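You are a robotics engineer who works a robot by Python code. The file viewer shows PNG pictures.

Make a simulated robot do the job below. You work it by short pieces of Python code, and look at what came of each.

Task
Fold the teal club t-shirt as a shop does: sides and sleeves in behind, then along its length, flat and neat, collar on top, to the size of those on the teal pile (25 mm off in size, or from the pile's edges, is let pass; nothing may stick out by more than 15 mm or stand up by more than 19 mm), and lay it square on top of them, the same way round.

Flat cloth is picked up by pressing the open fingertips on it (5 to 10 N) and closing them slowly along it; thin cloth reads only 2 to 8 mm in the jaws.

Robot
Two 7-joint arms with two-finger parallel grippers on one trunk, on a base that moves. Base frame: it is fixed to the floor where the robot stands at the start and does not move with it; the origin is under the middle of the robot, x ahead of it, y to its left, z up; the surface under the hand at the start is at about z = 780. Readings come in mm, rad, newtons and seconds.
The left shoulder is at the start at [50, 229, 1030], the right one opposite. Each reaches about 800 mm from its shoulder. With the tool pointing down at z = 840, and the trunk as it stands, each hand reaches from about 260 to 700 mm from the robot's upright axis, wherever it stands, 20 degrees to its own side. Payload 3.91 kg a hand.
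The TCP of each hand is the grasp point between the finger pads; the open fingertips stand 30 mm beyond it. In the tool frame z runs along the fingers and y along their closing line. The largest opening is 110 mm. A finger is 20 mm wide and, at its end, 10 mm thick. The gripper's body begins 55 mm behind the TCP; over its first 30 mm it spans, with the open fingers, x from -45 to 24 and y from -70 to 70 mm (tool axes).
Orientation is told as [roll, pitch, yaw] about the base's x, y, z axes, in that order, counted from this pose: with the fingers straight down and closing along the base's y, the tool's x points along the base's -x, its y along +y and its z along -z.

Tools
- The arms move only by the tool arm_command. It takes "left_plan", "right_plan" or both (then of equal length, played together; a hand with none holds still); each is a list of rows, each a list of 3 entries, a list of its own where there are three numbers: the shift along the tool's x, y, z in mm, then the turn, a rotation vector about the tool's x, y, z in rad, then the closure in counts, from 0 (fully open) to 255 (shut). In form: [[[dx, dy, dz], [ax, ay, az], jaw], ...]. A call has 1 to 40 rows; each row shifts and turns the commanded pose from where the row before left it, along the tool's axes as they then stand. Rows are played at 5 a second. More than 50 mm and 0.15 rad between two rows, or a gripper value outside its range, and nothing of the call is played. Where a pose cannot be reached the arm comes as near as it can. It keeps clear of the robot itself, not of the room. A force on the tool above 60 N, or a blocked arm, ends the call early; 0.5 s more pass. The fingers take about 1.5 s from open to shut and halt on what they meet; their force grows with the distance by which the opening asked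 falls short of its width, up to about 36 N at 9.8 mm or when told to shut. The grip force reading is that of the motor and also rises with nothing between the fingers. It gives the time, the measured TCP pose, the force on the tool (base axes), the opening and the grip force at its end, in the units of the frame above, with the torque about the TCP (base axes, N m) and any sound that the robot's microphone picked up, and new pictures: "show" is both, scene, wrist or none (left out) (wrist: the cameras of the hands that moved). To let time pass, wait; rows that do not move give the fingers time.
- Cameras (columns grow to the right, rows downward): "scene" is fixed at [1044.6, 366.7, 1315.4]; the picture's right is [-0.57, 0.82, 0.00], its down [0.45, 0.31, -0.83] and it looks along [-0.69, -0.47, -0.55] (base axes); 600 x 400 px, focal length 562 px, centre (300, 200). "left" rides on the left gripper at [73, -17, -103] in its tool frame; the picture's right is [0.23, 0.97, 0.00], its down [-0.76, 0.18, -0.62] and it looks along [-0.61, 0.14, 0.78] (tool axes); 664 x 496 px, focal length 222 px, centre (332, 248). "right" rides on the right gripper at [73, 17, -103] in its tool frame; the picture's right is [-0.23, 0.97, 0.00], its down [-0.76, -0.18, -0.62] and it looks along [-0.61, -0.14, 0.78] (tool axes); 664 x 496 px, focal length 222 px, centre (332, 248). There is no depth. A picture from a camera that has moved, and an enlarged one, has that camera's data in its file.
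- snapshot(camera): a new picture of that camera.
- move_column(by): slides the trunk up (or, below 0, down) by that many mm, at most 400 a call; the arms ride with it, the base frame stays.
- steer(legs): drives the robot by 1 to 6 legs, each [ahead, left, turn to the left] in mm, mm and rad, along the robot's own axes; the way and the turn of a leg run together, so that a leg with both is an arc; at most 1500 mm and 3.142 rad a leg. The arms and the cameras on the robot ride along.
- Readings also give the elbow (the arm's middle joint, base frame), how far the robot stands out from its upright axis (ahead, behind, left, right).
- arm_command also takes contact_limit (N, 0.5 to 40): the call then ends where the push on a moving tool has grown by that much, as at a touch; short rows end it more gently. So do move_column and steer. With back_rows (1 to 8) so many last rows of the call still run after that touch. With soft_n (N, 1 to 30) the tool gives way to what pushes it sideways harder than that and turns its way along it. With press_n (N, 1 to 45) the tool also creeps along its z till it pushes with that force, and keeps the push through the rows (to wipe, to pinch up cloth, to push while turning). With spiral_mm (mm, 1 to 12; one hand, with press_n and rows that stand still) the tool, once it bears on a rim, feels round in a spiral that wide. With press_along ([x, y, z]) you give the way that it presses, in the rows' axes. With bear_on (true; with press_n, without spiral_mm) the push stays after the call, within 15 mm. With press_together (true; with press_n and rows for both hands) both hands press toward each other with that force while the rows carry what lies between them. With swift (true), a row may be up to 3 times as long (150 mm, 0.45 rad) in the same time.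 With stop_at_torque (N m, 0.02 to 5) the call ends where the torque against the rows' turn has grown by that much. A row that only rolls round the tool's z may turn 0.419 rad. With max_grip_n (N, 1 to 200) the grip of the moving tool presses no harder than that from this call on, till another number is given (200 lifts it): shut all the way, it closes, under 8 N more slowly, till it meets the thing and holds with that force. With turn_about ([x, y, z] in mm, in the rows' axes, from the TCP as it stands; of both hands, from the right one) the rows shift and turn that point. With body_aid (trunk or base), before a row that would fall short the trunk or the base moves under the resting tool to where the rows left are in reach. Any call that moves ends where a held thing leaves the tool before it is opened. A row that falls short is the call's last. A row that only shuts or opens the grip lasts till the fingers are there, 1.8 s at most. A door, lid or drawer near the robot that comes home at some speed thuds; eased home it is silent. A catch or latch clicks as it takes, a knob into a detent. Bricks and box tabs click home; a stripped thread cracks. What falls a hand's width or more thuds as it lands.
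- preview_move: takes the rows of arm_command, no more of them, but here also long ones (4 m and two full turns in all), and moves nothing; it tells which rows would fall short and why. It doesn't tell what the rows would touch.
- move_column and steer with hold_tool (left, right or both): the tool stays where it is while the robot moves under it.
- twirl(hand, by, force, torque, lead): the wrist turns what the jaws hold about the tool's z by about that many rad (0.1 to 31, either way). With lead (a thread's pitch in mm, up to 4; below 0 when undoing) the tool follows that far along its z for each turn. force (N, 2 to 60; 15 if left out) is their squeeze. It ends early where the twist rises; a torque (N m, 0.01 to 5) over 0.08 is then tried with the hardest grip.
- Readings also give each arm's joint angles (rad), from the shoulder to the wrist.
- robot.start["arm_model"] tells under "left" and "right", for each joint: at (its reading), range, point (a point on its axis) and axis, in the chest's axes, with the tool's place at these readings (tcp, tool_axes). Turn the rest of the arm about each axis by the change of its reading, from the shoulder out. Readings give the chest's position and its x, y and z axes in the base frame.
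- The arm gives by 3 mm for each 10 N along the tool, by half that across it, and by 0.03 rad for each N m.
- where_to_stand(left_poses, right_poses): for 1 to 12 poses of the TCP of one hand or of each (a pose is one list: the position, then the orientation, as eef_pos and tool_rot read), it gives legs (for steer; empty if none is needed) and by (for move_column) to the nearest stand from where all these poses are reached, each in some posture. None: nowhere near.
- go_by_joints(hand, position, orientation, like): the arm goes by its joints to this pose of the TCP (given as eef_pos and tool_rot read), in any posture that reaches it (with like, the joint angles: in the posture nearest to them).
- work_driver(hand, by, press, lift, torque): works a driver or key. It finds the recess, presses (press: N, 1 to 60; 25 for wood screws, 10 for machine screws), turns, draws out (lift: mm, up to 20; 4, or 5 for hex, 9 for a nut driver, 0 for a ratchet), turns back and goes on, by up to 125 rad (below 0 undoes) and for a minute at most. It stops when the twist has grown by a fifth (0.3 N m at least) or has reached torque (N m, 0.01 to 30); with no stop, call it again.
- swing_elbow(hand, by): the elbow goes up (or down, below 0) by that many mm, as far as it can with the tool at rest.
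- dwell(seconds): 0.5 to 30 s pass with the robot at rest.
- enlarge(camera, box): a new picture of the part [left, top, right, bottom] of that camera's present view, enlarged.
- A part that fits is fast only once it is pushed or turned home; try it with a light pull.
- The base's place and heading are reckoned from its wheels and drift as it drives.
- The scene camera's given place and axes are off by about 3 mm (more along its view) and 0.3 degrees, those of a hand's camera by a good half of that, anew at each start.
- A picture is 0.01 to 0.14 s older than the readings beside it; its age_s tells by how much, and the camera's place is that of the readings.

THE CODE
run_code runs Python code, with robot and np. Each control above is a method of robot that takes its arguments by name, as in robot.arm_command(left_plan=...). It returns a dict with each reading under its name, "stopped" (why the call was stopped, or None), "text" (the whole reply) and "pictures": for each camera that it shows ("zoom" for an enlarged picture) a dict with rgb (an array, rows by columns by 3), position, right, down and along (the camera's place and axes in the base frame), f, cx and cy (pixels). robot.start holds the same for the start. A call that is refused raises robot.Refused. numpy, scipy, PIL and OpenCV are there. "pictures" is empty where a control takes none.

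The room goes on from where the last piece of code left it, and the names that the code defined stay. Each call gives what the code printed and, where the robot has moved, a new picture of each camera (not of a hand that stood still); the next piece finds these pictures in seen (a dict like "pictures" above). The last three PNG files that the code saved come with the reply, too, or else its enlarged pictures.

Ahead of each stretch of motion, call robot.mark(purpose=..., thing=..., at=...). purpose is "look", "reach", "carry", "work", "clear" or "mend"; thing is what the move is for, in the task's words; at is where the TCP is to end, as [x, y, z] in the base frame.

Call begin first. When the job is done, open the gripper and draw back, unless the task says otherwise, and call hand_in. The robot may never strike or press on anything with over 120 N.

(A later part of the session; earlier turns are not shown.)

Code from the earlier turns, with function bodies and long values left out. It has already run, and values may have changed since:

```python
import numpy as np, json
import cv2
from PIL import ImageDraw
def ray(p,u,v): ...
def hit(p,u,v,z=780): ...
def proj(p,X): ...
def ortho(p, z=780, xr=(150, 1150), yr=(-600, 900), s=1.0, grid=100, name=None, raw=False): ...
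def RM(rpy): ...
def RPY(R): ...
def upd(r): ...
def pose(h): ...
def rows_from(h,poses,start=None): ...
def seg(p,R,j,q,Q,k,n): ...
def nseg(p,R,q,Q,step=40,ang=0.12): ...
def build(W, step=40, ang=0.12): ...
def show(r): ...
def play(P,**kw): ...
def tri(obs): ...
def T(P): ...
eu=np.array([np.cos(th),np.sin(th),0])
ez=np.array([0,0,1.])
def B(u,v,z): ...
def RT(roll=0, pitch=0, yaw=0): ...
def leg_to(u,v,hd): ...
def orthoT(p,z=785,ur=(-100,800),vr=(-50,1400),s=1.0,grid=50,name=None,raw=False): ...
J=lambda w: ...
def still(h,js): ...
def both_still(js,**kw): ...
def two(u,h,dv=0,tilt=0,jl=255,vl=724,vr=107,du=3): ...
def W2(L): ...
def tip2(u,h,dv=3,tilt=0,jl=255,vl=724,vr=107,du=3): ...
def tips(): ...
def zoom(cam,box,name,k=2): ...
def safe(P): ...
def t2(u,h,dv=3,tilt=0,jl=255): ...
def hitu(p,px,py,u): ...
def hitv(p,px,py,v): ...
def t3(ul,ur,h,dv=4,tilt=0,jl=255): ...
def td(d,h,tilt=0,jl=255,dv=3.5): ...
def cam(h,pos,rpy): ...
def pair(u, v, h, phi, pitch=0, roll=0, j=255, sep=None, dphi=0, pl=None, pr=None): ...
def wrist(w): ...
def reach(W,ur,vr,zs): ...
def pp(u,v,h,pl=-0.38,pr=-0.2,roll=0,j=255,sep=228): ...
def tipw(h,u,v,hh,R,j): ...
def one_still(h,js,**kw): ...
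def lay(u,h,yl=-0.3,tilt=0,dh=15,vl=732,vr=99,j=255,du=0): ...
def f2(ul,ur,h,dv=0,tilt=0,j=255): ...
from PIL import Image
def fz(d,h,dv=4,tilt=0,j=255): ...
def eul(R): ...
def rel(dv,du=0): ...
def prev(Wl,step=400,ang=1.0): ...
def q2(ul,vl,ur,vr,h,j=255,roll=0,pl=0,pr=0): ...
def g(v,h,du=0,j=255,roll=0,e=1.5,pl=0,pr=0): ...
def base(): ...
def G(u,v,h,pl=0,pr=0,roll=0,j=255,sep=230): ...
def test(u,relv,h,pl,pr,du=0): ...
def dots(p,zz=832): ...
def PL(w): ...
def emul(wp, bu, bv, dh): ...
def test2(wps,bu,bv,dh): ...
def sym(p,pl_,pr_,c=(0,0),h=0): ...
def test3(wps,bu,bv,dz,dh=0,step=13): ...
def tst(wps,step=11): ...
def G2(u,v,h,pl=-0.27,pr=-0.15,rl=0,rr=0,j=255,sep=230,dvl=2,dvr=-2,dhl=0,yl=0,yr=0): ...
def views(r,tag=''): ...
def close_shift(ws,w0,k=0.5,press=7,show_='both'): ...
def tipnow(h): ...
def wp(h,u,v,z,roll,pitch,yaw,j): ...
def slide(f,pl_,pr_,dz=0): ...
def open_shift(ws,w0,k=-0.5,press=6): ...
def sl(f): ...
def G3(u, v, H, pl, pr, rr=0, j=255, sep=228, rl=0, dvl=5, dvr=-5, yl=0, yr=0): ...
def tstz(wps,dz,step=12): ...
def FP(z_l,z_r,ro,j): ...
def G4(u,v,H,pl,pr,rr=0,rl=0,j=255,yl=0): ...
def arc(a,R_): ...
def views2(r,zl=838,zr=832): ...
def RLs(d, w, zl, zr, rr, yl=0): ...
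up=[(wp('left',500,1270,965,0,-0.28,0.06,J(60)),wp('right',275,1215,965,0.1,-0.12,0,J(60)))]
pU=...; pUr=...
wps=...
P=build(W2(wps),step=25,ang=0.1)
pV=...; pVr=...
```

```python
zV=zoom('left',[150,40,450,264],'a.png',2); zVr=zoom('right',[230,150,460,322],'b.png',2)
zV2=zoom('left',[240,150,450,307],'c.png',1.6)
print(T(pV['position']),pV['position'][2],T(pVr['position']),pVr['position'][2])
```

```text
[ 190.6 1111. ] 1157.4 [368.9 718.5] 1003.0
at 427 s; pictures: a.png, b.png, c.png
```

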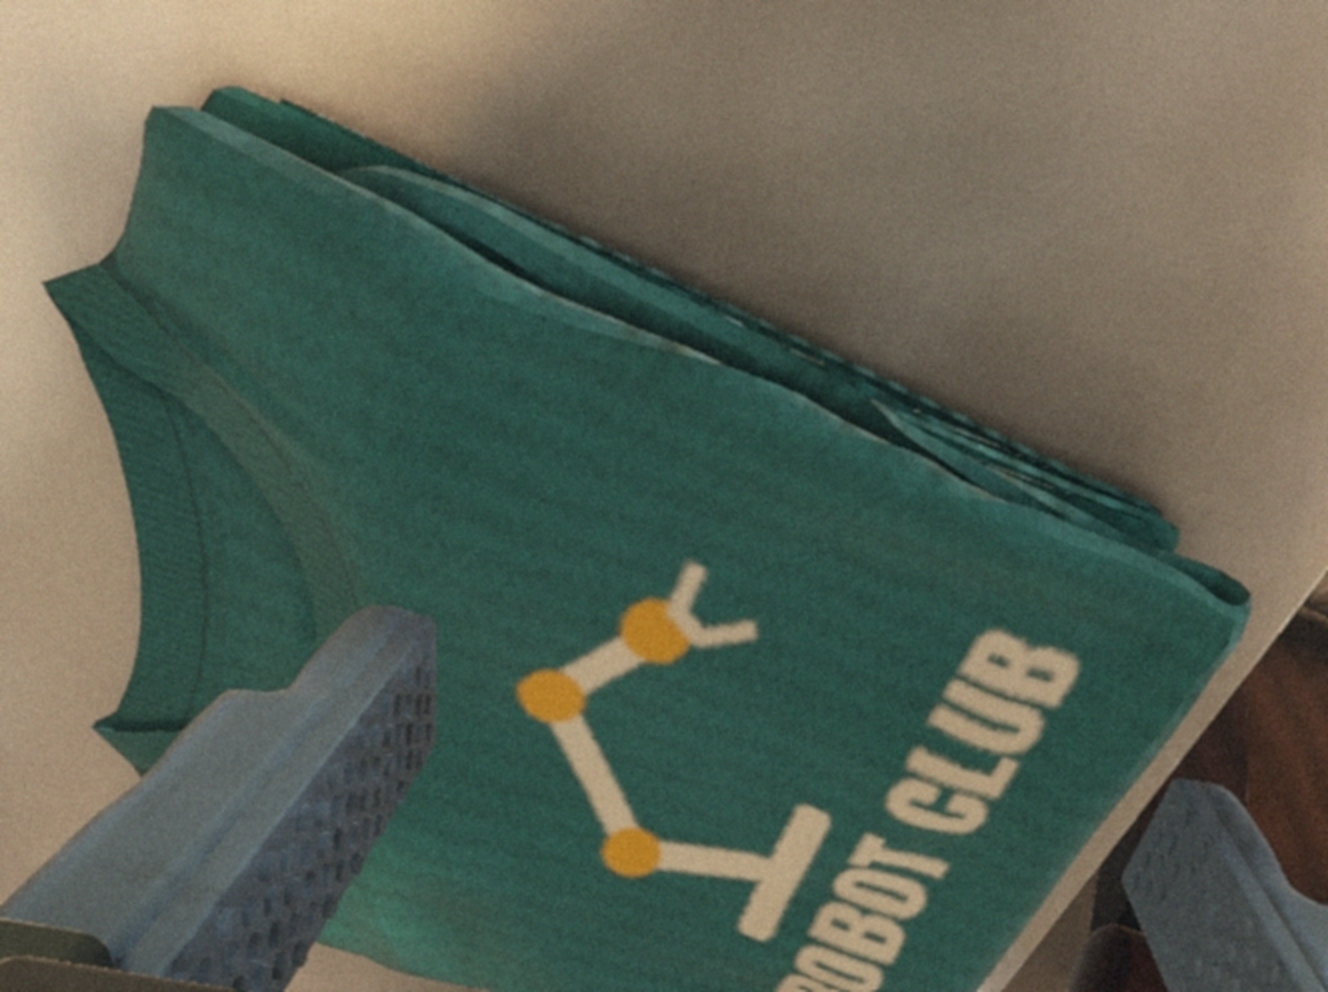

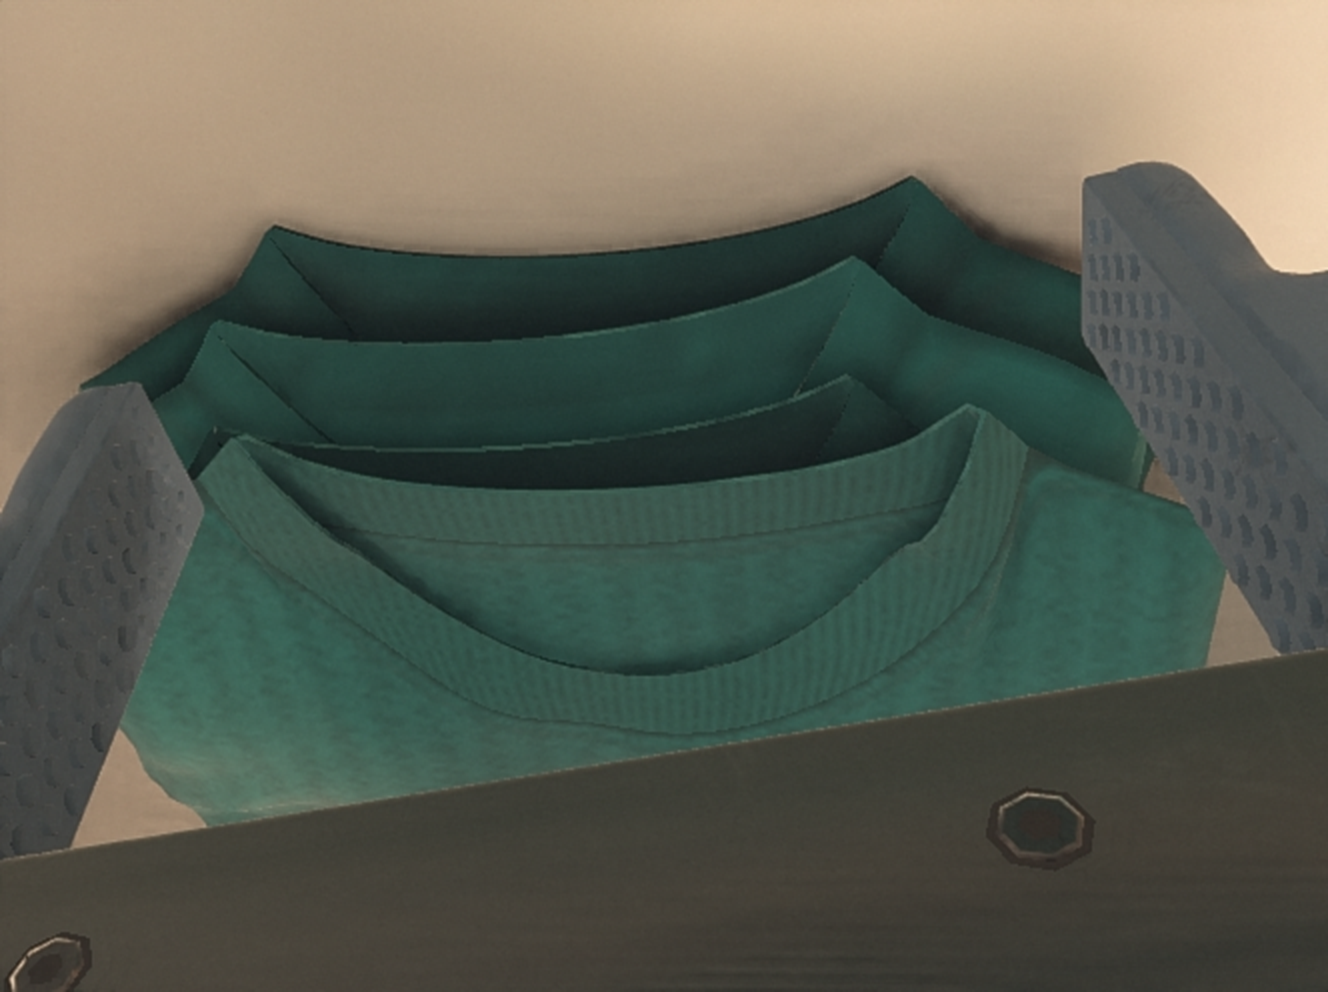

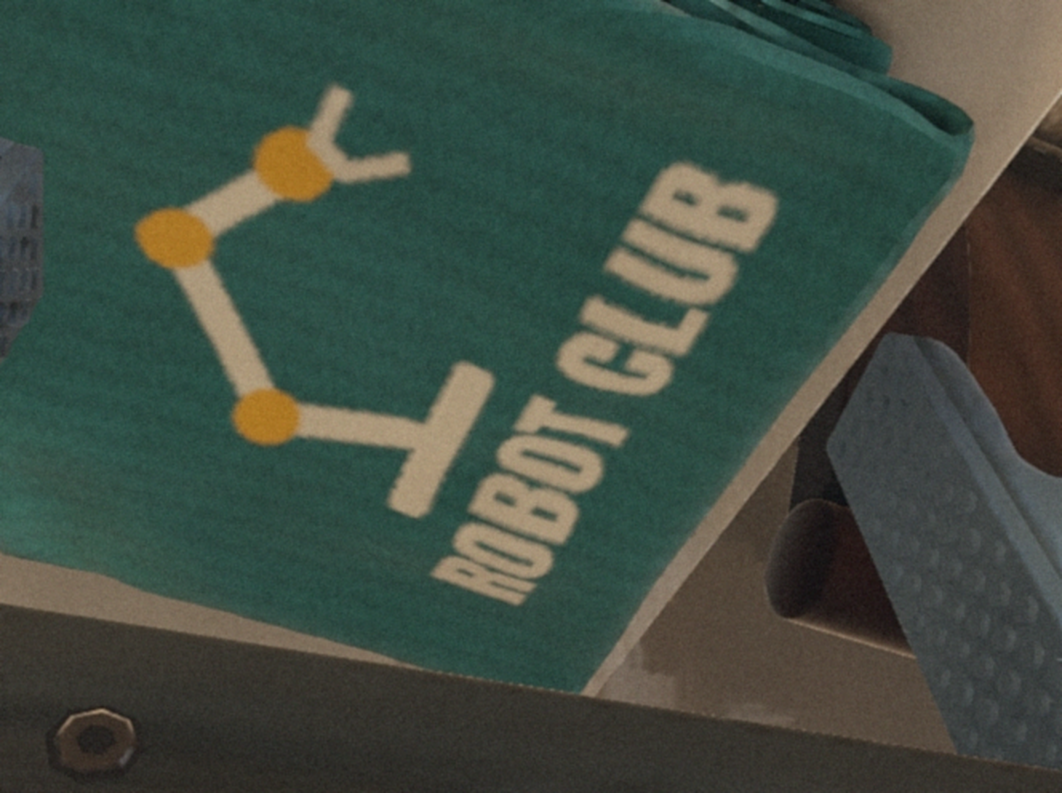

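```python
k=2
for nm,pts,zz in [('bottom',[(273,226),(912,177)],784),('middle',[(218,321),(853,256)],802),('top',[(215,428),(847,375)],820)]:
    print(nm,[tuple(T(hit(zVr,x/k,y/k,zz))) for x,y in pts],[hitv(zVr,x/k,y/k,922) for x,y in pts])
for a,c in [((240,434),(93,727)),((968,405),(43,283))]:
    X,e=tri([(zVr,a[0]/k,a[1]/k),(zV,c[0]/k,c[1]/k)]); print('mine',T(X),X[2],e)
# height map by plane sweep between views of the same hand
def sweep(pa,pb,ur,vr,zs,win=17):
    S_=[]
    for z_ in zs:
        A=cv2.cvtColor(orthoT(pa,z=z_,ur=ur,vr=vr,s=1,raw=True),cv2.COLOR_RGB2GRAY).astype('f'); Bq=cv2.cvtColor(orthoT(pb,z=z_,ur=ur,vr=vr,s=1,raw=True),cv2.COLOR_RGB2GRAY).astype('f')
        A=cv2.GaussianBlur(A,(0,0),1.2)-cv2.GaussianBlur(A,(0,0),5); Bq=cv2.GaussianBlur(Bq,(0,0),1.2)-cv2.GaussianBlur(Bq,(0,0),5)
        f=lambda x:cv2.GaussianBlur(x,(0,0),win/2)
        S_.append(f(A*Bq)/np.sqrt(f(A*A)*f(Bq*Bq)+1e-6))
    S_=np.array(S_); return np.array(zs)[S_.argmax(0)],S_.max(0)
Z,C=sweep(pU,pV,(380,570),(940,1310),list(range(825,895,1)))
for i in range(5,190,15):
    print(570-i,' '.join(('%4d'%Z[i,j] if C[i,j]>0.4 else '   .') for j in range(5,370,18)))
print('    '+' '.join('%4d'%(1310-j) for j in range(5,370,18)))
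```

```text
bottom [(np.float64(472.8), np.float64(903.3)), (np.float64(333.2), np.float64(902.1))] [(array([483.2, 922. ]), np.float64(761.9)), (array([329.3, 922. ]), np.float64(760.3))]
middle [(np.float64(485.8), np.float64(913.8)), (np.float64(346.4), np.float64(906.3))] [(array([490.7, 922. ]), np.float64(793.6)), (array([344.5, 922. ]), np.float64(785.1))]
top [(np.float64(488.5), np.float64(929.2)), (np.float64(348.1), np.float64(922.3))] [(array([484.4, 922. ]), np.float64(826.3)), (array([348.2, 922. ]), np.float64(820.3))]
mine [481.4 921.6] 832.2 [4.7, 4.7]
mine [326.8 920.9] 831.7 [1.7, 1.7]
565  825    .  839  838  839    .    .    .  826    .    .    .  861  863    .    .    .    .    .    .  861
550  828    .    .    .    .  865  869  871  870  868  868  867  863  866  868  867    .    .    .  859  836
535  858  857  875  879    .  865  869  870  870  868  868  868  864  867  871  868    .    .    .    .    .
520  858  858    .    .    .  867  870  870  871  870  869  869  866  867  873  871    .    .  846    .    .
505  856  855    .  869  871  870    .  847  870    .  848  848    .    .    .    .    .    .  843    .    .
490  845  849    .  868  871  869  863  869  869    .    .  849    .    .    .    .  866    .    .    .    .
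475  842  843    .  870  826    .  866  869  888    .    .    .    .  835    .    .    .    .    .    .    .
460  842  843    .  871  827  871  865  859    .  839    .    .    .    .    .    .    .    .    .    .    .
445  842  843    .  868  849    .  860    .  841  839    .    .    .    .    .    .    .    .    .    .    .
430  842  843    .  865  867  850    .    .  841  840    .    .    .    .    .    .    .    .    .    .    .
415  842    .    .  833    .    .    .    .  843    .    .    .    .    .    .    .    .    .    .    .    .
400    .    .    .    .    .    .    .    .    .    .    .    .    .    .    .    .    .    .    .    .    .
385    .    .    .    .    .    .    .    .    .    .    .    .    .    .    .    .    .    .    .    .    .
    1305 1287 1269 1251 1233 1215 1197 1179 1161 1143 1125 1107 1089 1071 1053 1035 1017  999  981  963  945
at 427 s; pictures: none, as the robot has not moved
```

```python
def pm(Z,C,ur,vr,thr=0.35,su=15,sv=18):
    for i in range(5,ur[1]-ur[0],su):
        print(ur[1]-i,' '.join(('%4d'%Z[i,j] if C[i,j]>thr else '   .') for j in range(5,vr[1]-vr[0],sv)))
    print('    '+' '.join('%4d'%(vr[1]-j) for j in range(5,vr[1]-vr[0],sv)))
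ur,vr_=(265,430),(940,1300)
Z,C=sweep(pUr,zV,ur,vr_,list(range(835,895,1)),win=21); pm(Z,C,ur,vr_)
ur=(400,560); Z,C=sweep(pU,zV,ur,vr_,list(range(835,895,1)),win=21); pm(Z,C,ur,vr_)
ur,vr_=(290,540),(915,1060); Z,C=sweep(zVr,zV,ur,vr_,list(range(820,895,1)),win=17); pm(Z,C,ur,vr_,0.3,20,14)
```

```text
425    .    .    .    .    .    .    .    .    .    .    .    .    .    .    .    .    .    .    .    .
410  866    .    .    .    .    .    .    .    .    .    .    .    .    .    .    .    .    .    .    .
395  866  868    .    .  868    .    .    .    .    .    .    .    .    .    .    .    .    .    .    .
380  866  868    .    .  871    .    .    .    .    .  869  869    .    .    .    .    .    .    .    .
365  866  868    .    .    .    .    .    .  865  867  869  870  869    .    .    .    .    .    .    .
350  865  867    .    .  866  866  894    .  866  866  868  870  870    .    .    .    .    .    .    .
335  865    .    .  894  864  863  894    .  866  866  869  870  870  843  843    .    .    .    .    .
320  865    .    .  894  862  883  883  883  866  867  871  871  869  870  843  845    .    .    .    .
305  865    .    .    .  860    .  882  880  861    .    .  867  867  868  870  845  841    .    .    .
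290  866    .    .  860  860    .    .    .    .  857  867  868  871  872  873    .  859  851  847    .
275  866  843    .    .    .    .    .    .  877  856  869  869  874  877  877  860  859  851  847  845
    1295 1277 1259 1241 1223 1205 1187 1169 1151 1133 1115 1097 1079 1061 1043 1025 1007  989  971  953
555    .    .    .    .    .    .    .    .    .    .    .    .    .    .    .    .    .    .    .  854
540    .    .    .    .    .    .    .    .    .    .    .    .    .  867  868  867    .    .    .  854
525    .    .    .    .    .    .    .    .    .    .    .    .    .  868  870  868    .    .  846    .
510    .    .    .    .  860  863    .    .    .  846  847    .    .    .    .    .    .    .  841    .
495    .    .    .    .    .  863    .    .  847  848  850    .    .    .    .    .    .    .    .    .
480    .    .    .    .  856  864  866    .    .    .    .    .    .    .    .    .    .    .    .    .
465  849    .  872  873  853  868  865  859  841    .    .    .  857    .    .    .    .    .    .    .
450  849    .  867  872  873  861  860    .  841    .    .    .    .    .    .    .    .    .    .    .
435  849    .  865  867  849    .    .  843  841    .    .    .    .    .    .    .    .    .    .    .
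420  849    .    .  866  850    .    .  843  841    .    .    .    .    .    .    .    .    .    .    .
405  849    .    .    .    .    .    .    .    .    .    .    .    .    .    .    .    .    .    .    .
    1295 1277 1259 1241 1223 1205 1187 1169 1151 1133 1115 1097 1079 1061 1043 1025 1007  989  971  953
535  847  820  820    .    .    .    .    .    .    .
515  821  820    .    .    .    .    .    .    .    .
495  820  820    .  829    .    .    .    .  843  843
475  854    .  871    .    .    .    .    .    .    .
455  849  848  838    .    .  843    .  861  825  825
435  842    .  845  893  841  842  844  894  825  825
415    .    .  886  843  843  843    .  877  825  824
395    .    .  890  859  859  859  866  865  885  885
375  833    .    .  838  845  845  883  883  829  823
355    .    .  891  854  827  881  881  880  830  830
335    .    .  835    .  827  828  880  880    .  830
315    .    .  834  829  831  845  880  880  881    .
295  850  851    .  832  828  842    .  825  824    .
    1055 1041 1027 1013  999  985  971  957  943  929
at 427 s; pictures: none, as the robot has not moved
```

```python
for ro in (0.85,0.8,0.75):
    w=wp('right',390,790,868,ro,-0.0,-1.5,J(110)); P=build({'right':[w]},step=20,ang=0.1)
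    cam=w[0]+w[1]@np.array([73,17,-103]); print(ro,T(cam),cam[2])
    if safe(P): break
else: P=None
if P:
    robot.mark(purpose='look',thing='teal club t-shirt',at=[float(x) for x in w[0]])
    r=play(P,show='wrist'); pW=r['pictures']['right']
    zW=zoom('right',[222,150,452,322],'b.png',2)
```

```text
0.85 [378.2 641.2] 900.1682334034615
every row is in reach
stopped None t 428.3
left [763.6, 710.9, 1059.2] [-0.005, -0.08, -0.003] F [-0.2, -0.1, -0.4] w 107.6 gf 0.0 elb [683.0, 1004.9, 1227.1]
right [827.7, 326.4, 888.0] [-0.077, -0.848, 1.52] F [-0.1, 0.2, 0.3] w 108.0 gf 0.2 elb [513.0, 209.9, 1073.9]
at 428 s; pictures: scene, right, b.png
```

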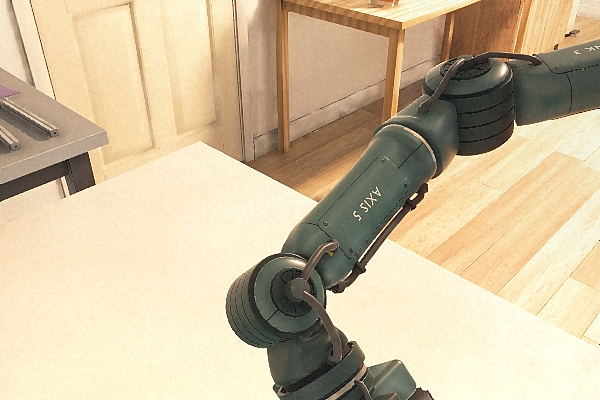

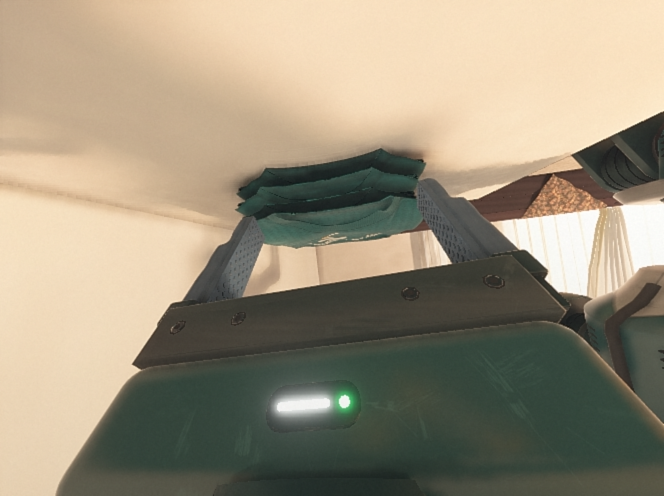

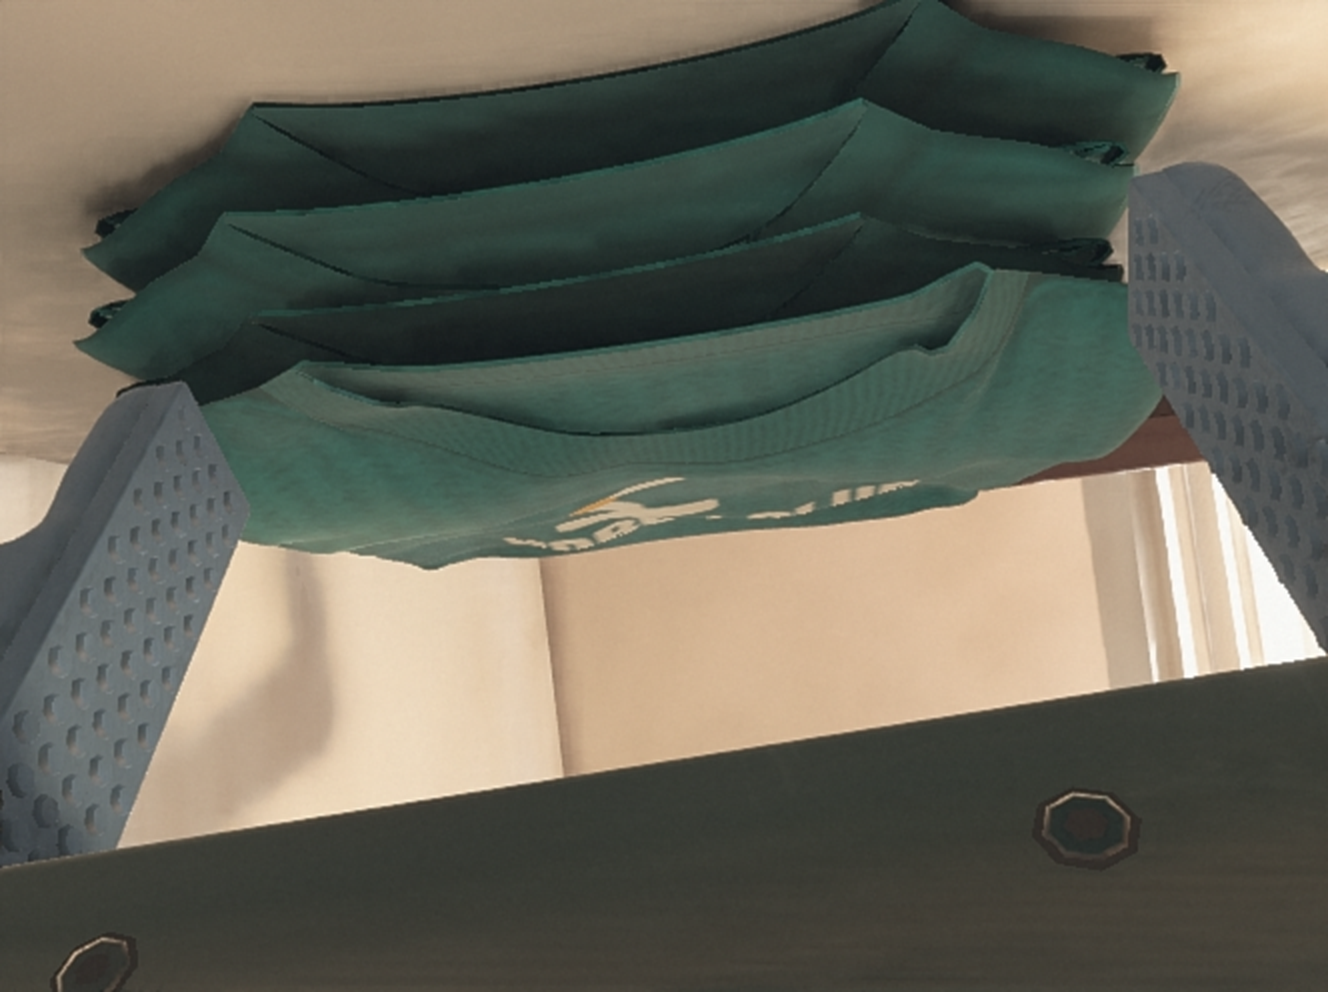

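```python
k=2
for nm,a,c in [('bot far',(253,104),(273,226)),('mid far',(222,213),(218,321)),('mid near',(862,99),(853,256)),('top far',(255,316),(215,428)),('top near',(860,214),(847,375)),('mine far',(302,362),(240,434)),('mine near',(980,263),(968,405))]:
    X,e=tri([(zW,a[0]/k,a[1]/k),(zVr,c[0]/k,c[1]/k)]); print(nm,T(X),X[2],e)
print('fold end')
for p_ in[(432,569),(520,557),(620,545),(720,531),(820,525),(920,510),(975,496)]: print(p_,hitv(zW,p_[0]/k,p_[1]/k,1270))
print('waves')
for p_ in[(245,541),(300,549),(350,552),(1050,468),(1090,457),(1130,438),(1160,400),(900,482),(700,478),(600,482)]: print(p_,hitv(zW,p_[0]/k,p_[1]/k,1045))
print('text',hitv(zW,560/k,546/k,1222),hitv(zW,870/k,492/k,1222),'dot',hitv(zW,595/k,507/k,1125))
print('pile shoulders',hitv(zW,82/k,250/k,935),hitv(zW,75/k,342/k,945),hitv(zW,1180/k,75/k,930),hitv(zW,1122/k,268/k,945))
```

```text
bot far [478.1 912.6] 773.0 [0.1, 0.1]
mid far [492.  923.4] 792.1 [0.4, 0.4]
mid near [345.6 914.4] 793.4 [0.2, 0.2]
top far [492.7 937. ] 813.2 [0.3, 0.3]
top near [347.5 930.1] 813.1 [0.2, 0.2]
mine far [476.3 919.4] 830.6 [0.5, 0.5]
mine near [324.8 921.7] 830.2 [0.1, 0.1]
fold end
(432, 569) (array([ 543.7, 1270. ]), np.float64(855.0))
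(520, 557) (array([ 498.6, 1270. ]), np.float64(854.8))
(620, 545) (array([ 448.1, 1270. ]), np.float64(855.3))
(720, 531) (array([ 398.3, 1270. ]), np.float64(854.8))
(820, 525) (array([ 349.9, 1270. ]), np.float64(858.2))
(920, 510) (array([ 301.6, 1270. ]), np.float64(857.2))
(975, 496) (array([ 274.9, 1270. ]), np.float64(853.9))
waves
(245, 541) (array([ 545.5, 1045. ]), np.float64(854.4))
(300, 549) (array([ 527.4, 1045. ]), np.float64(859.4))
(350, 552) (array([ 510.9, 1045. ]), np.float64(862.5))
(1050, 468) (array([ 288.7, 1045. ]), np.float64(865.2))
(1090, 457) (array([ 276.4, 1045. ]), np.float64(863.4))
(1130, 438) (array([ 263.9, 1045. ]), np.float64(859.3))
(1160, 400) (array([ 253.6, 1045. ]), np.float64(849.0))
(900, 482) (array([ 334.1, 1045. ]), np.float64(863.4))
(700, 478) (array([ 395.4, 1045. ]), np.float64(853.8))
(600, 482) (array([ 427.1, 1045. ]), np.float64(850.8))
text (array([ 470.3, 1222. ]), np.float64(855.6)) (array([ 328.2, 1222. ]), np.float64(849.6)) dot (array([ 439.8, 1125. ]), np.float64(850.2))
pile shoulders (array([533.1, 935. ]), np.float64(791.2)) (array([542.7, 945. ]), np.float64(810.4)) (array([275.2, 930. ]), np.float64(793.3)) (array([288.8, 945. ]), np.float64(830.3))
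at 428 s; pictures: none, as the robot has not moved
```

```python
w=wp('right',285,800,868,0.85,0,-1.5,J(110)); P=build({'right':[w]},step=25,ang=0.1)
cam=w[0]+w[1]@np.array([73,17,-103]); print(T(cam),cam[2])
if safe(P):
    robot.mark(purpose='look',thing='teal club t-shirt',at=[float(x) for x in w[0]])
    r=play(P,show='wrist'); pX=r['pictures']['right']
    zX=zoom('right',[250,150,390,255],'b.png',2)
    def planev(p,v0,ur=(240,400),zr=(765,885),s=7,name='c.png'):
        us=np.arange(ur[1],ur[0],-1/s); zs=np.arange(zr[1],zr[0],-1/s); U,Z=np.meshgrid(us,zs)
        Pw=B(0,v0,0)+U[...,None]*eu+Z[...,None]*ez; x,y,a=proj(p,Pw)
        I=Image.fromarray(cv2.remap(p['rgb'],(x-.5).astype('f'),(y-.5).astype('f'),cv2.INTER_CUBIC)); D=ImageDraw.Draw(I,'RGBA')
        for u_ in range(ur[0],ur[1]+1,10): D.line([((ur[1]-u_)*s,0),((ur[1]-u_)*s,I.height)],fill=(255,255,0,70)); D.text(((ur[1]-u_)*s+2,2),str(u_),fill=(255,0,0,255))
        for z_ in range(770,zr[1],10): D.line([(0,(zr[1]-z_)*s),(I.width,(zr[1]-z_)*s)],fill=(255,255,0,50)); D.text((2,(zr[1]-z_)*s-11),str(z_),fill=(255,0,0,255))
        I.save(name)
    planev(zX,1040,zr=(735,885),s=6); print(T(pX['position']),pX['position'][2])
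```

```text
[273.2 651.2] 900.1682334034615
every row is in reach
stopped None t 429.6
left [763.4, 710.8, 1059.2] [-0.005, -0.08, -0.003] F [-0.2, -0.3, -0.6] w 107.6 gf 0.1 elb [683.0, 1004.9, 1227.1]
right [724.7, 350.0, 887.5] [-0.081, -0.844, 1.527] F [0.3, 0.1, 0.0] w 108.0 gf 0.0 elb [418.1, 158.1, 1093.1]
[273.9 650.3] 900.6
at 430 s; pictures: scene, right, b.png, c.png
```

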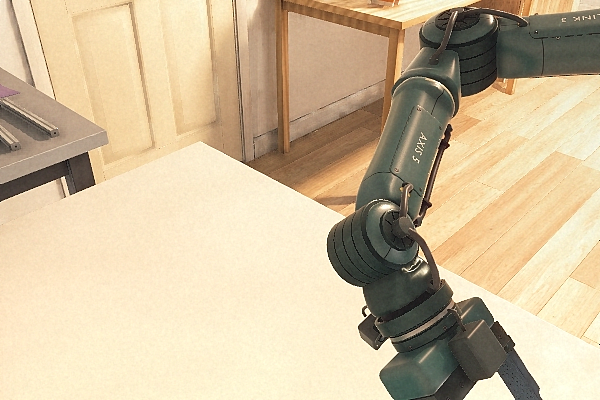

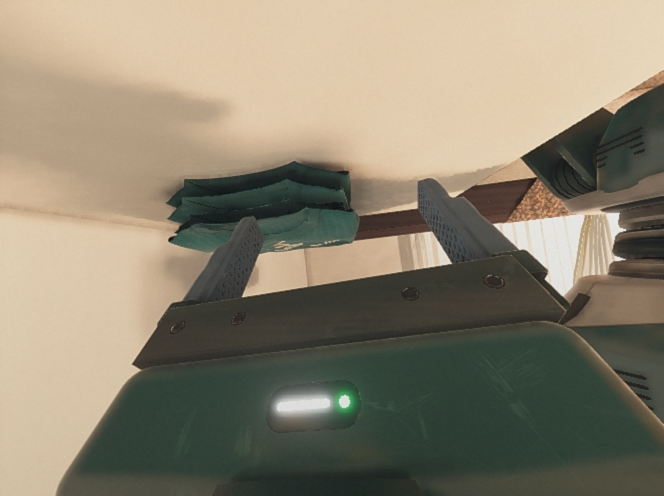

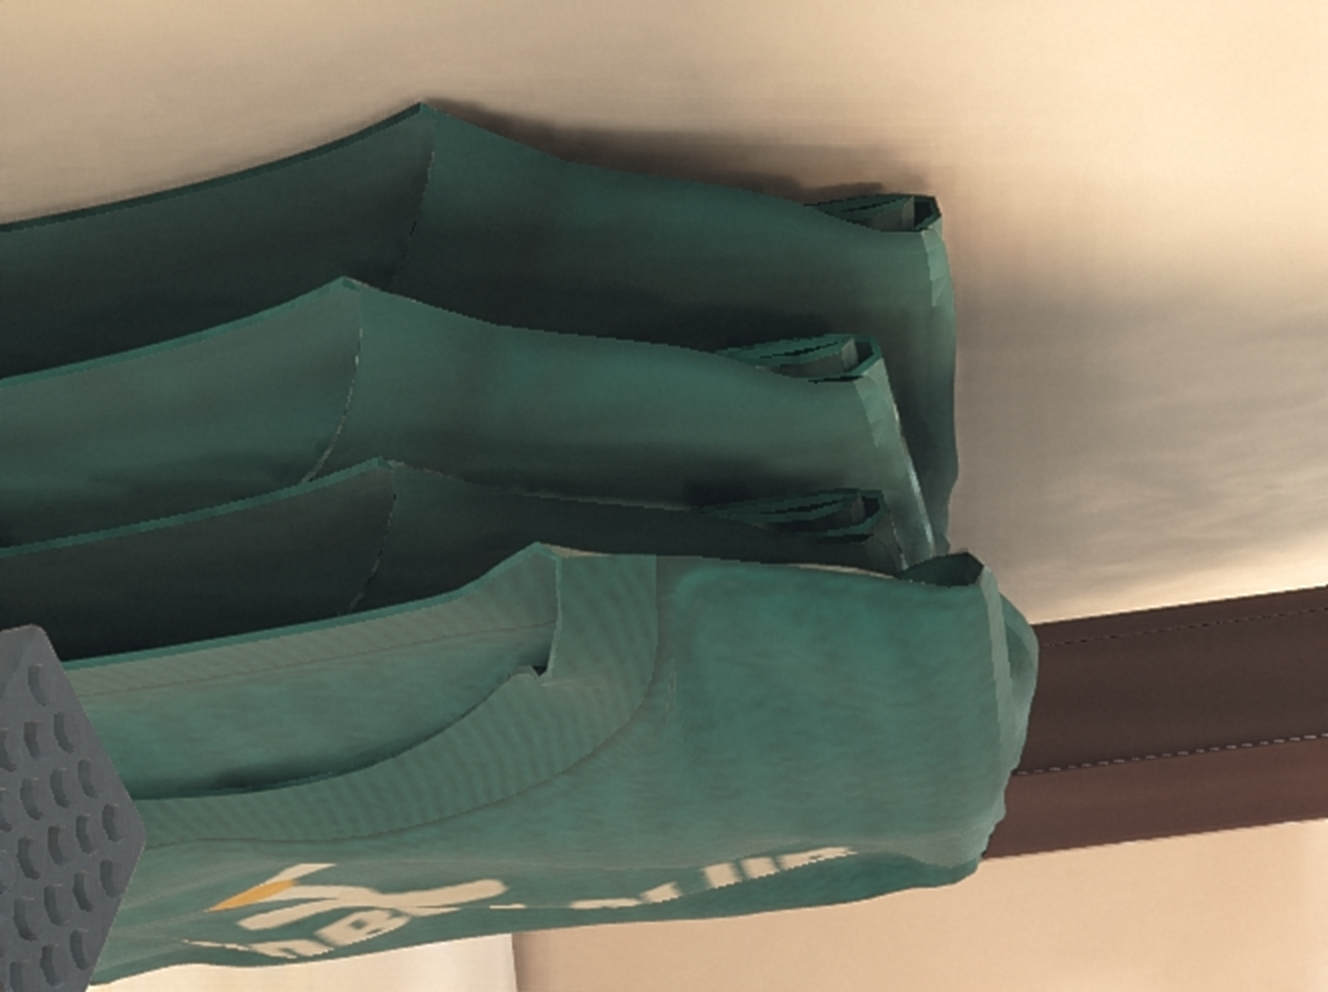

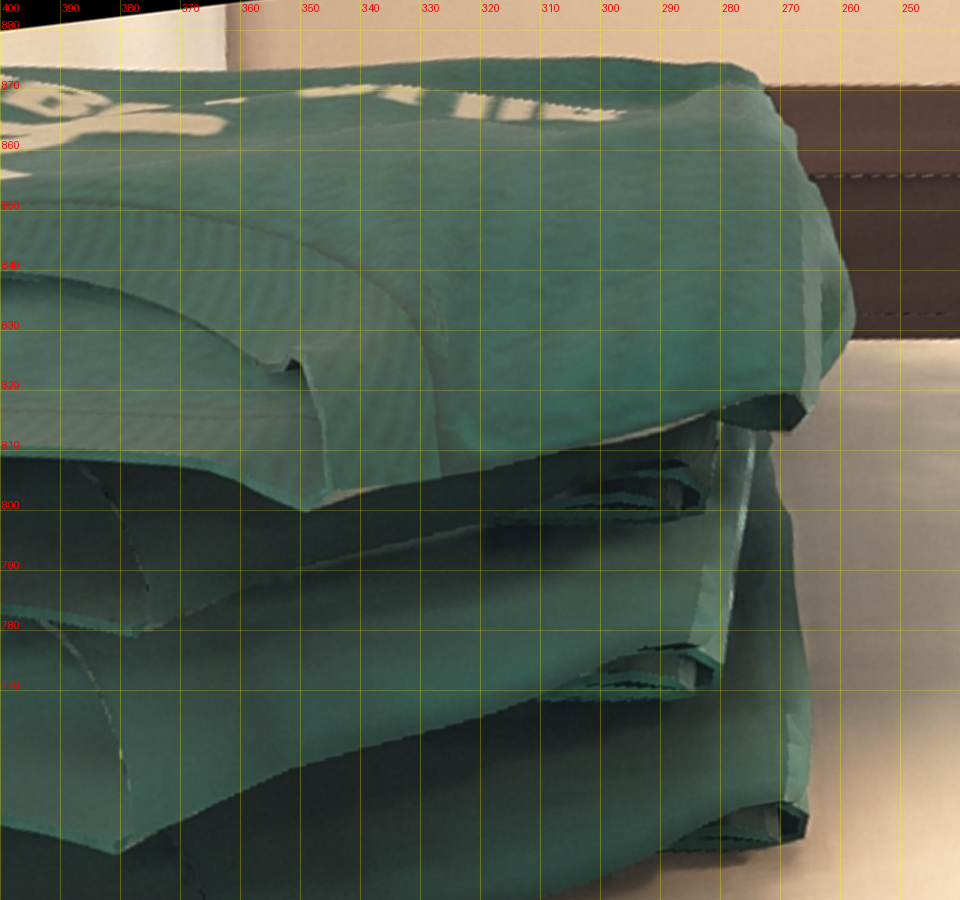

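```python
def LW(u,v,z,w=80,pit=-0.03,yl=0.03): return wp('left',u,v,z,0,pit,yl,J(w))
wps=[LW(245,1095,930,90),LW(232,1078,850,80),LW(234,1075,826,80),LW(250,1075,825,80),LW(264,1075,827,80)]
P=build({'left':wps},step=18,ang=0.08)
robot.mark(purpose='work',thing='teal club t-shirt',at=[float(x) for x in wps[-1][0]])
if safe(P):
    r=play(P,show='wrist'); tips()
    zX2=zoom('right',[250,150,390,255],'b0.png',1); planev(zX2,1040,zr=(735,885),s=6)
    import os; os.remove('b0.png')
```

```text
every row is in reach
stopped None t 433.3
left [749.0, 647.0, 857.4] [-0.002, -0.03, -0.125] F [-0.6, -0.1, -0.7] w 79.0 gf 0.0 elb [708.0, 935.1, 1129.0]
right [725.4, 349.7, 887.8] [-0.08, -0.846, 1.529] F [0.1, 0.0, 0.3] w 108.0 gf 0.0 elb [419.2, 159.2, 1094.9]
left tip [ 264.2 1073.9] 827.4
right tip [285.1 799. ] 868.0
at 433 s; pictures: scene, left, c.png
```

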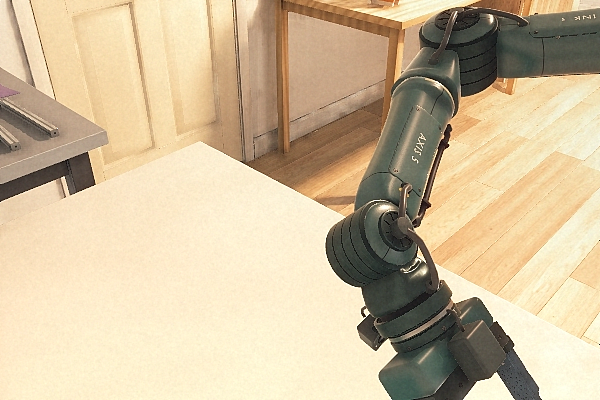

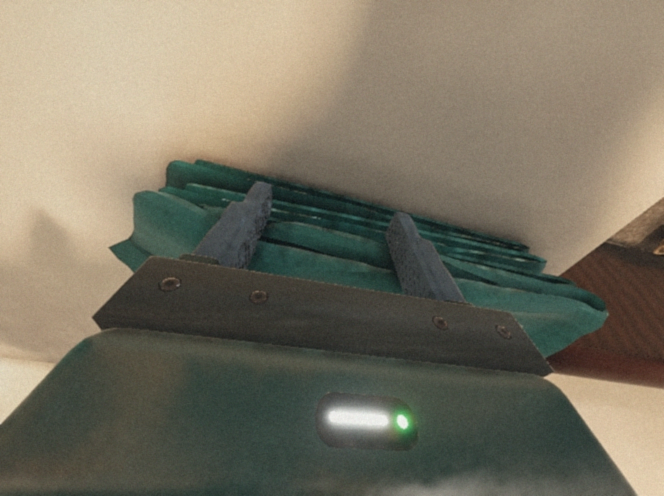

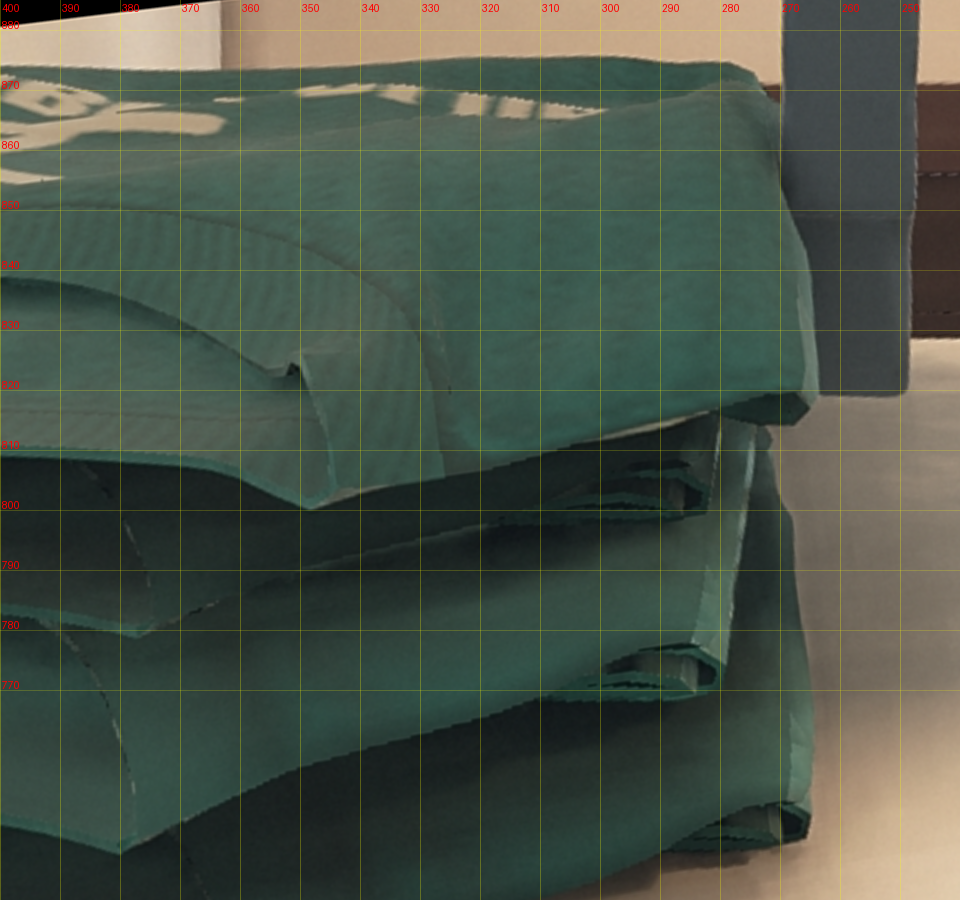

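```python
wps=[LW(270,1075,828,80),LW(273,1075,836,80),LW(277,1075,843,80),LW(277,1075,843,80),LW(262,1075,845,80),LW(238,1075,850,80)]
P=build({'left':wps},step=9,ang=0.08)
if safe(P):
    r=play(P,show='wrist'); tips()
    zX2=robot.enlarge(camera='right',box=[250,150,390,255])['pictures']['zoom']; planev(zX2,1040,zr=(735,885),s=6)
    zoom('left',[100,130,620,330],'a.png',2)
```

```text
every row is in reach
stopped None t 435.4
left [723.6, 652.7, 879.9] [0.0, -0.031, -0.124] F [0.1, -0.4, -0.5] w 79.0 gf 0.0 elb [707.9, 944.8, 1140.9]
right [725.4, 350.0, 887.5] [-0.078, -0.846, 1.527] F [0.0, 0.0, 0.3] w 108.0 gf 0.1 elb [419.2, 159.2, 1094.9]
left tip [ 238.2 1075.7] 849.9
right tip [285.  799.3] 867.7
at 435 s; pictures: scene, left, c.png, a.png
```

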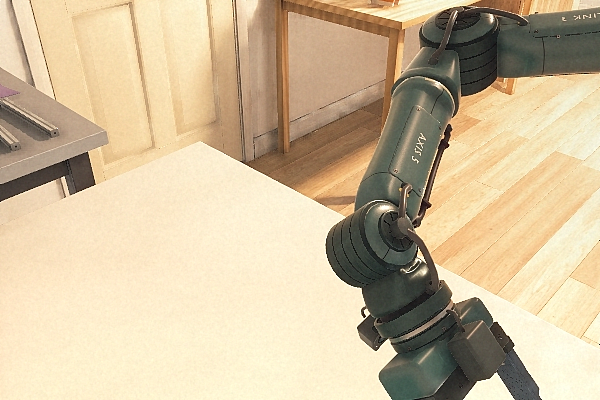

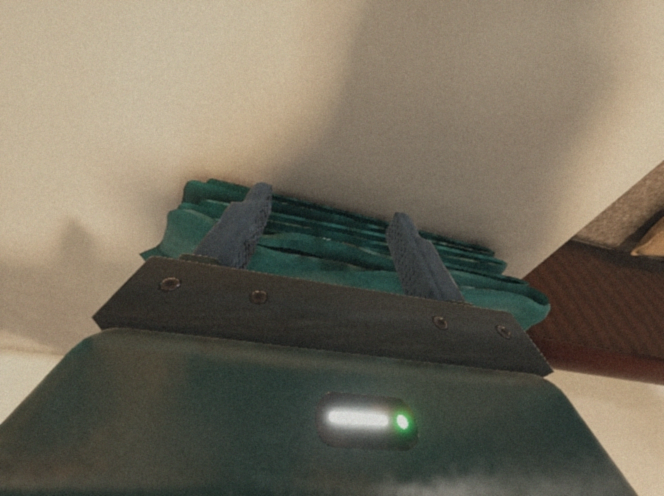

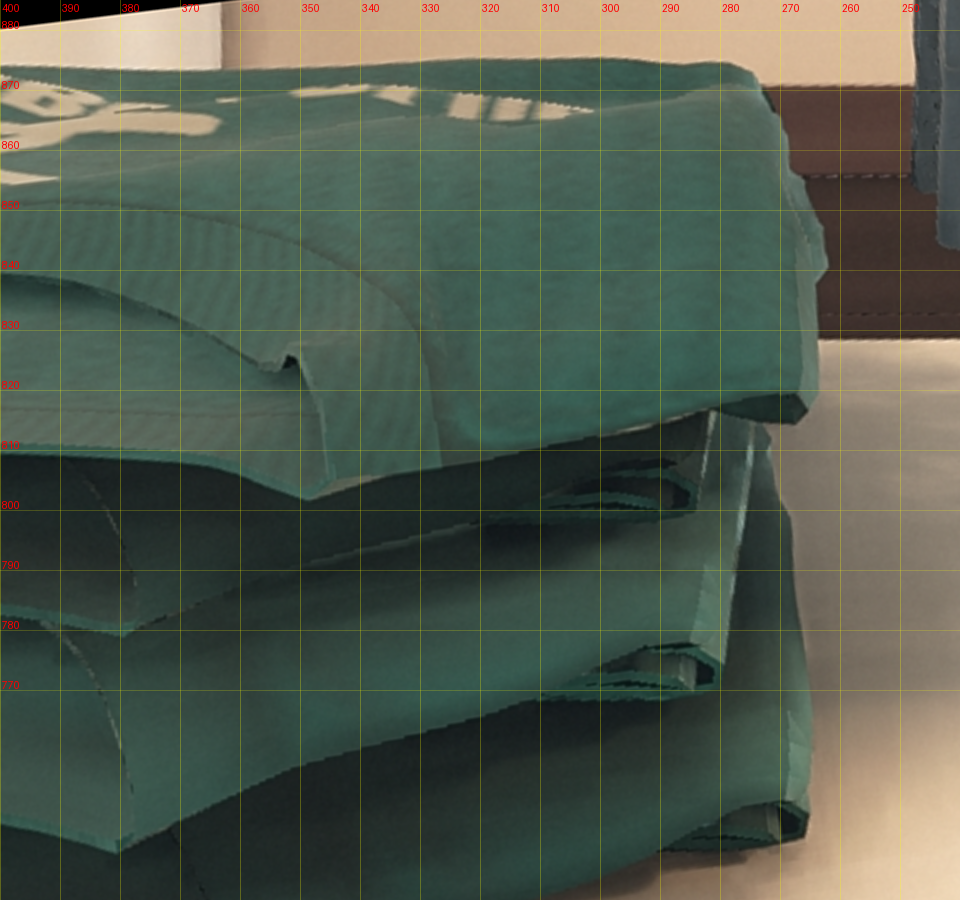

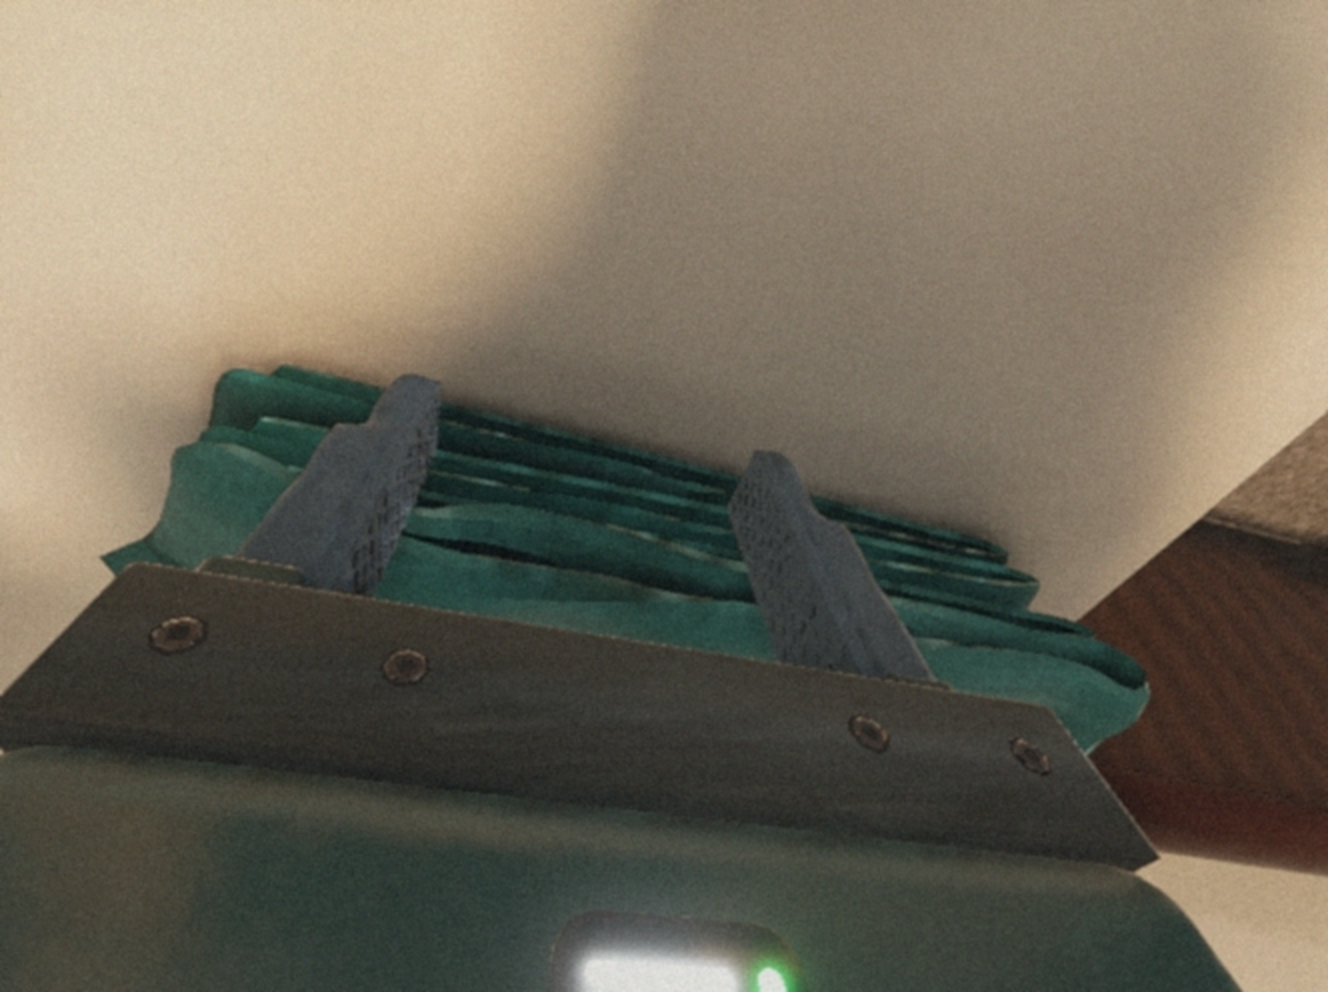

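```python
wps=[LW(242,1075,885,60),LW(275,1075,897,45),LW(292,1075,882,45),LW(292,1075,856,45)]
P=build({'left':wps},step=16,ang=0.08)
robot.mark(purpose='work',thing='teal club t-shirt',at=[float(x) for x in wps[-1][0]])
if safe(P):
    play(P,show='none')
    r=one_still('left',[J(45)]*6,press_n=6); tips()
    r=play(build({'left':[LW(292,1075,875,45),LW(280,1078,925,45)]},step=18),show='wrist'); tips()
    zX3=robot.enlarge(camera='right',box=[250,150,390,255])['pictures']['zoom']; planev(zX3,1040,zr=(735,885),s=6)
```

```text
every row is in reach
stopped None t 437.9
left [776.3, 643.8, 886.2] [-0.002, -0.031, -0.118] F [0.1, -0.2, -0.1] w 44.4 gf 0.0 elb [709.1, 932.1, 1140.0]
right [725.4, 349.9, 887.5] [-0.078, -0.846, 1.527] F [0.0, 0.1, 0.3] w 108.0 gf 0.1 elb [419.2, 159.2, 1094.9]
stopped None t 439.3
left [776.5, 643.3, 877.7] [-0.004, -0.033, -0.117] F [-0.1, -0.2, 3.7] w 44.4 gf 0.0 elb [709.1, 930.9, 1135.1]
right [725.3, 350.0, 887.5] [-0.08, -0.846, 1.529] F [0.0, 0.0, 0.3] w 108.0 gf 0.0 elb [419.2, 159.2, 1094.9]
left tip [ 292.  1074.4] 847.7
right tip [284.9 799.3] 867.7
stopped None t 440.9
left [766.3, 649.2, 953.4] [0.002, -0.026, -0.127] F [-0.4, -0.4, -0.6] w 44.4 gf 0.0 elb [706.9, 944.0, 1172.9]
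right [725.5, 349.9, 887.4] [-0.078, -0.846, 1.527] F [0.0, 0.0, 0.5] w 108.0 gf 0.1 elb [419.2, 159.2, 1094.9]
left tip [ 280.8 1078.8] 923.4
right tip [285.1 799.2] 867.6
at 441 s; pictures: scene, left, c.png
```

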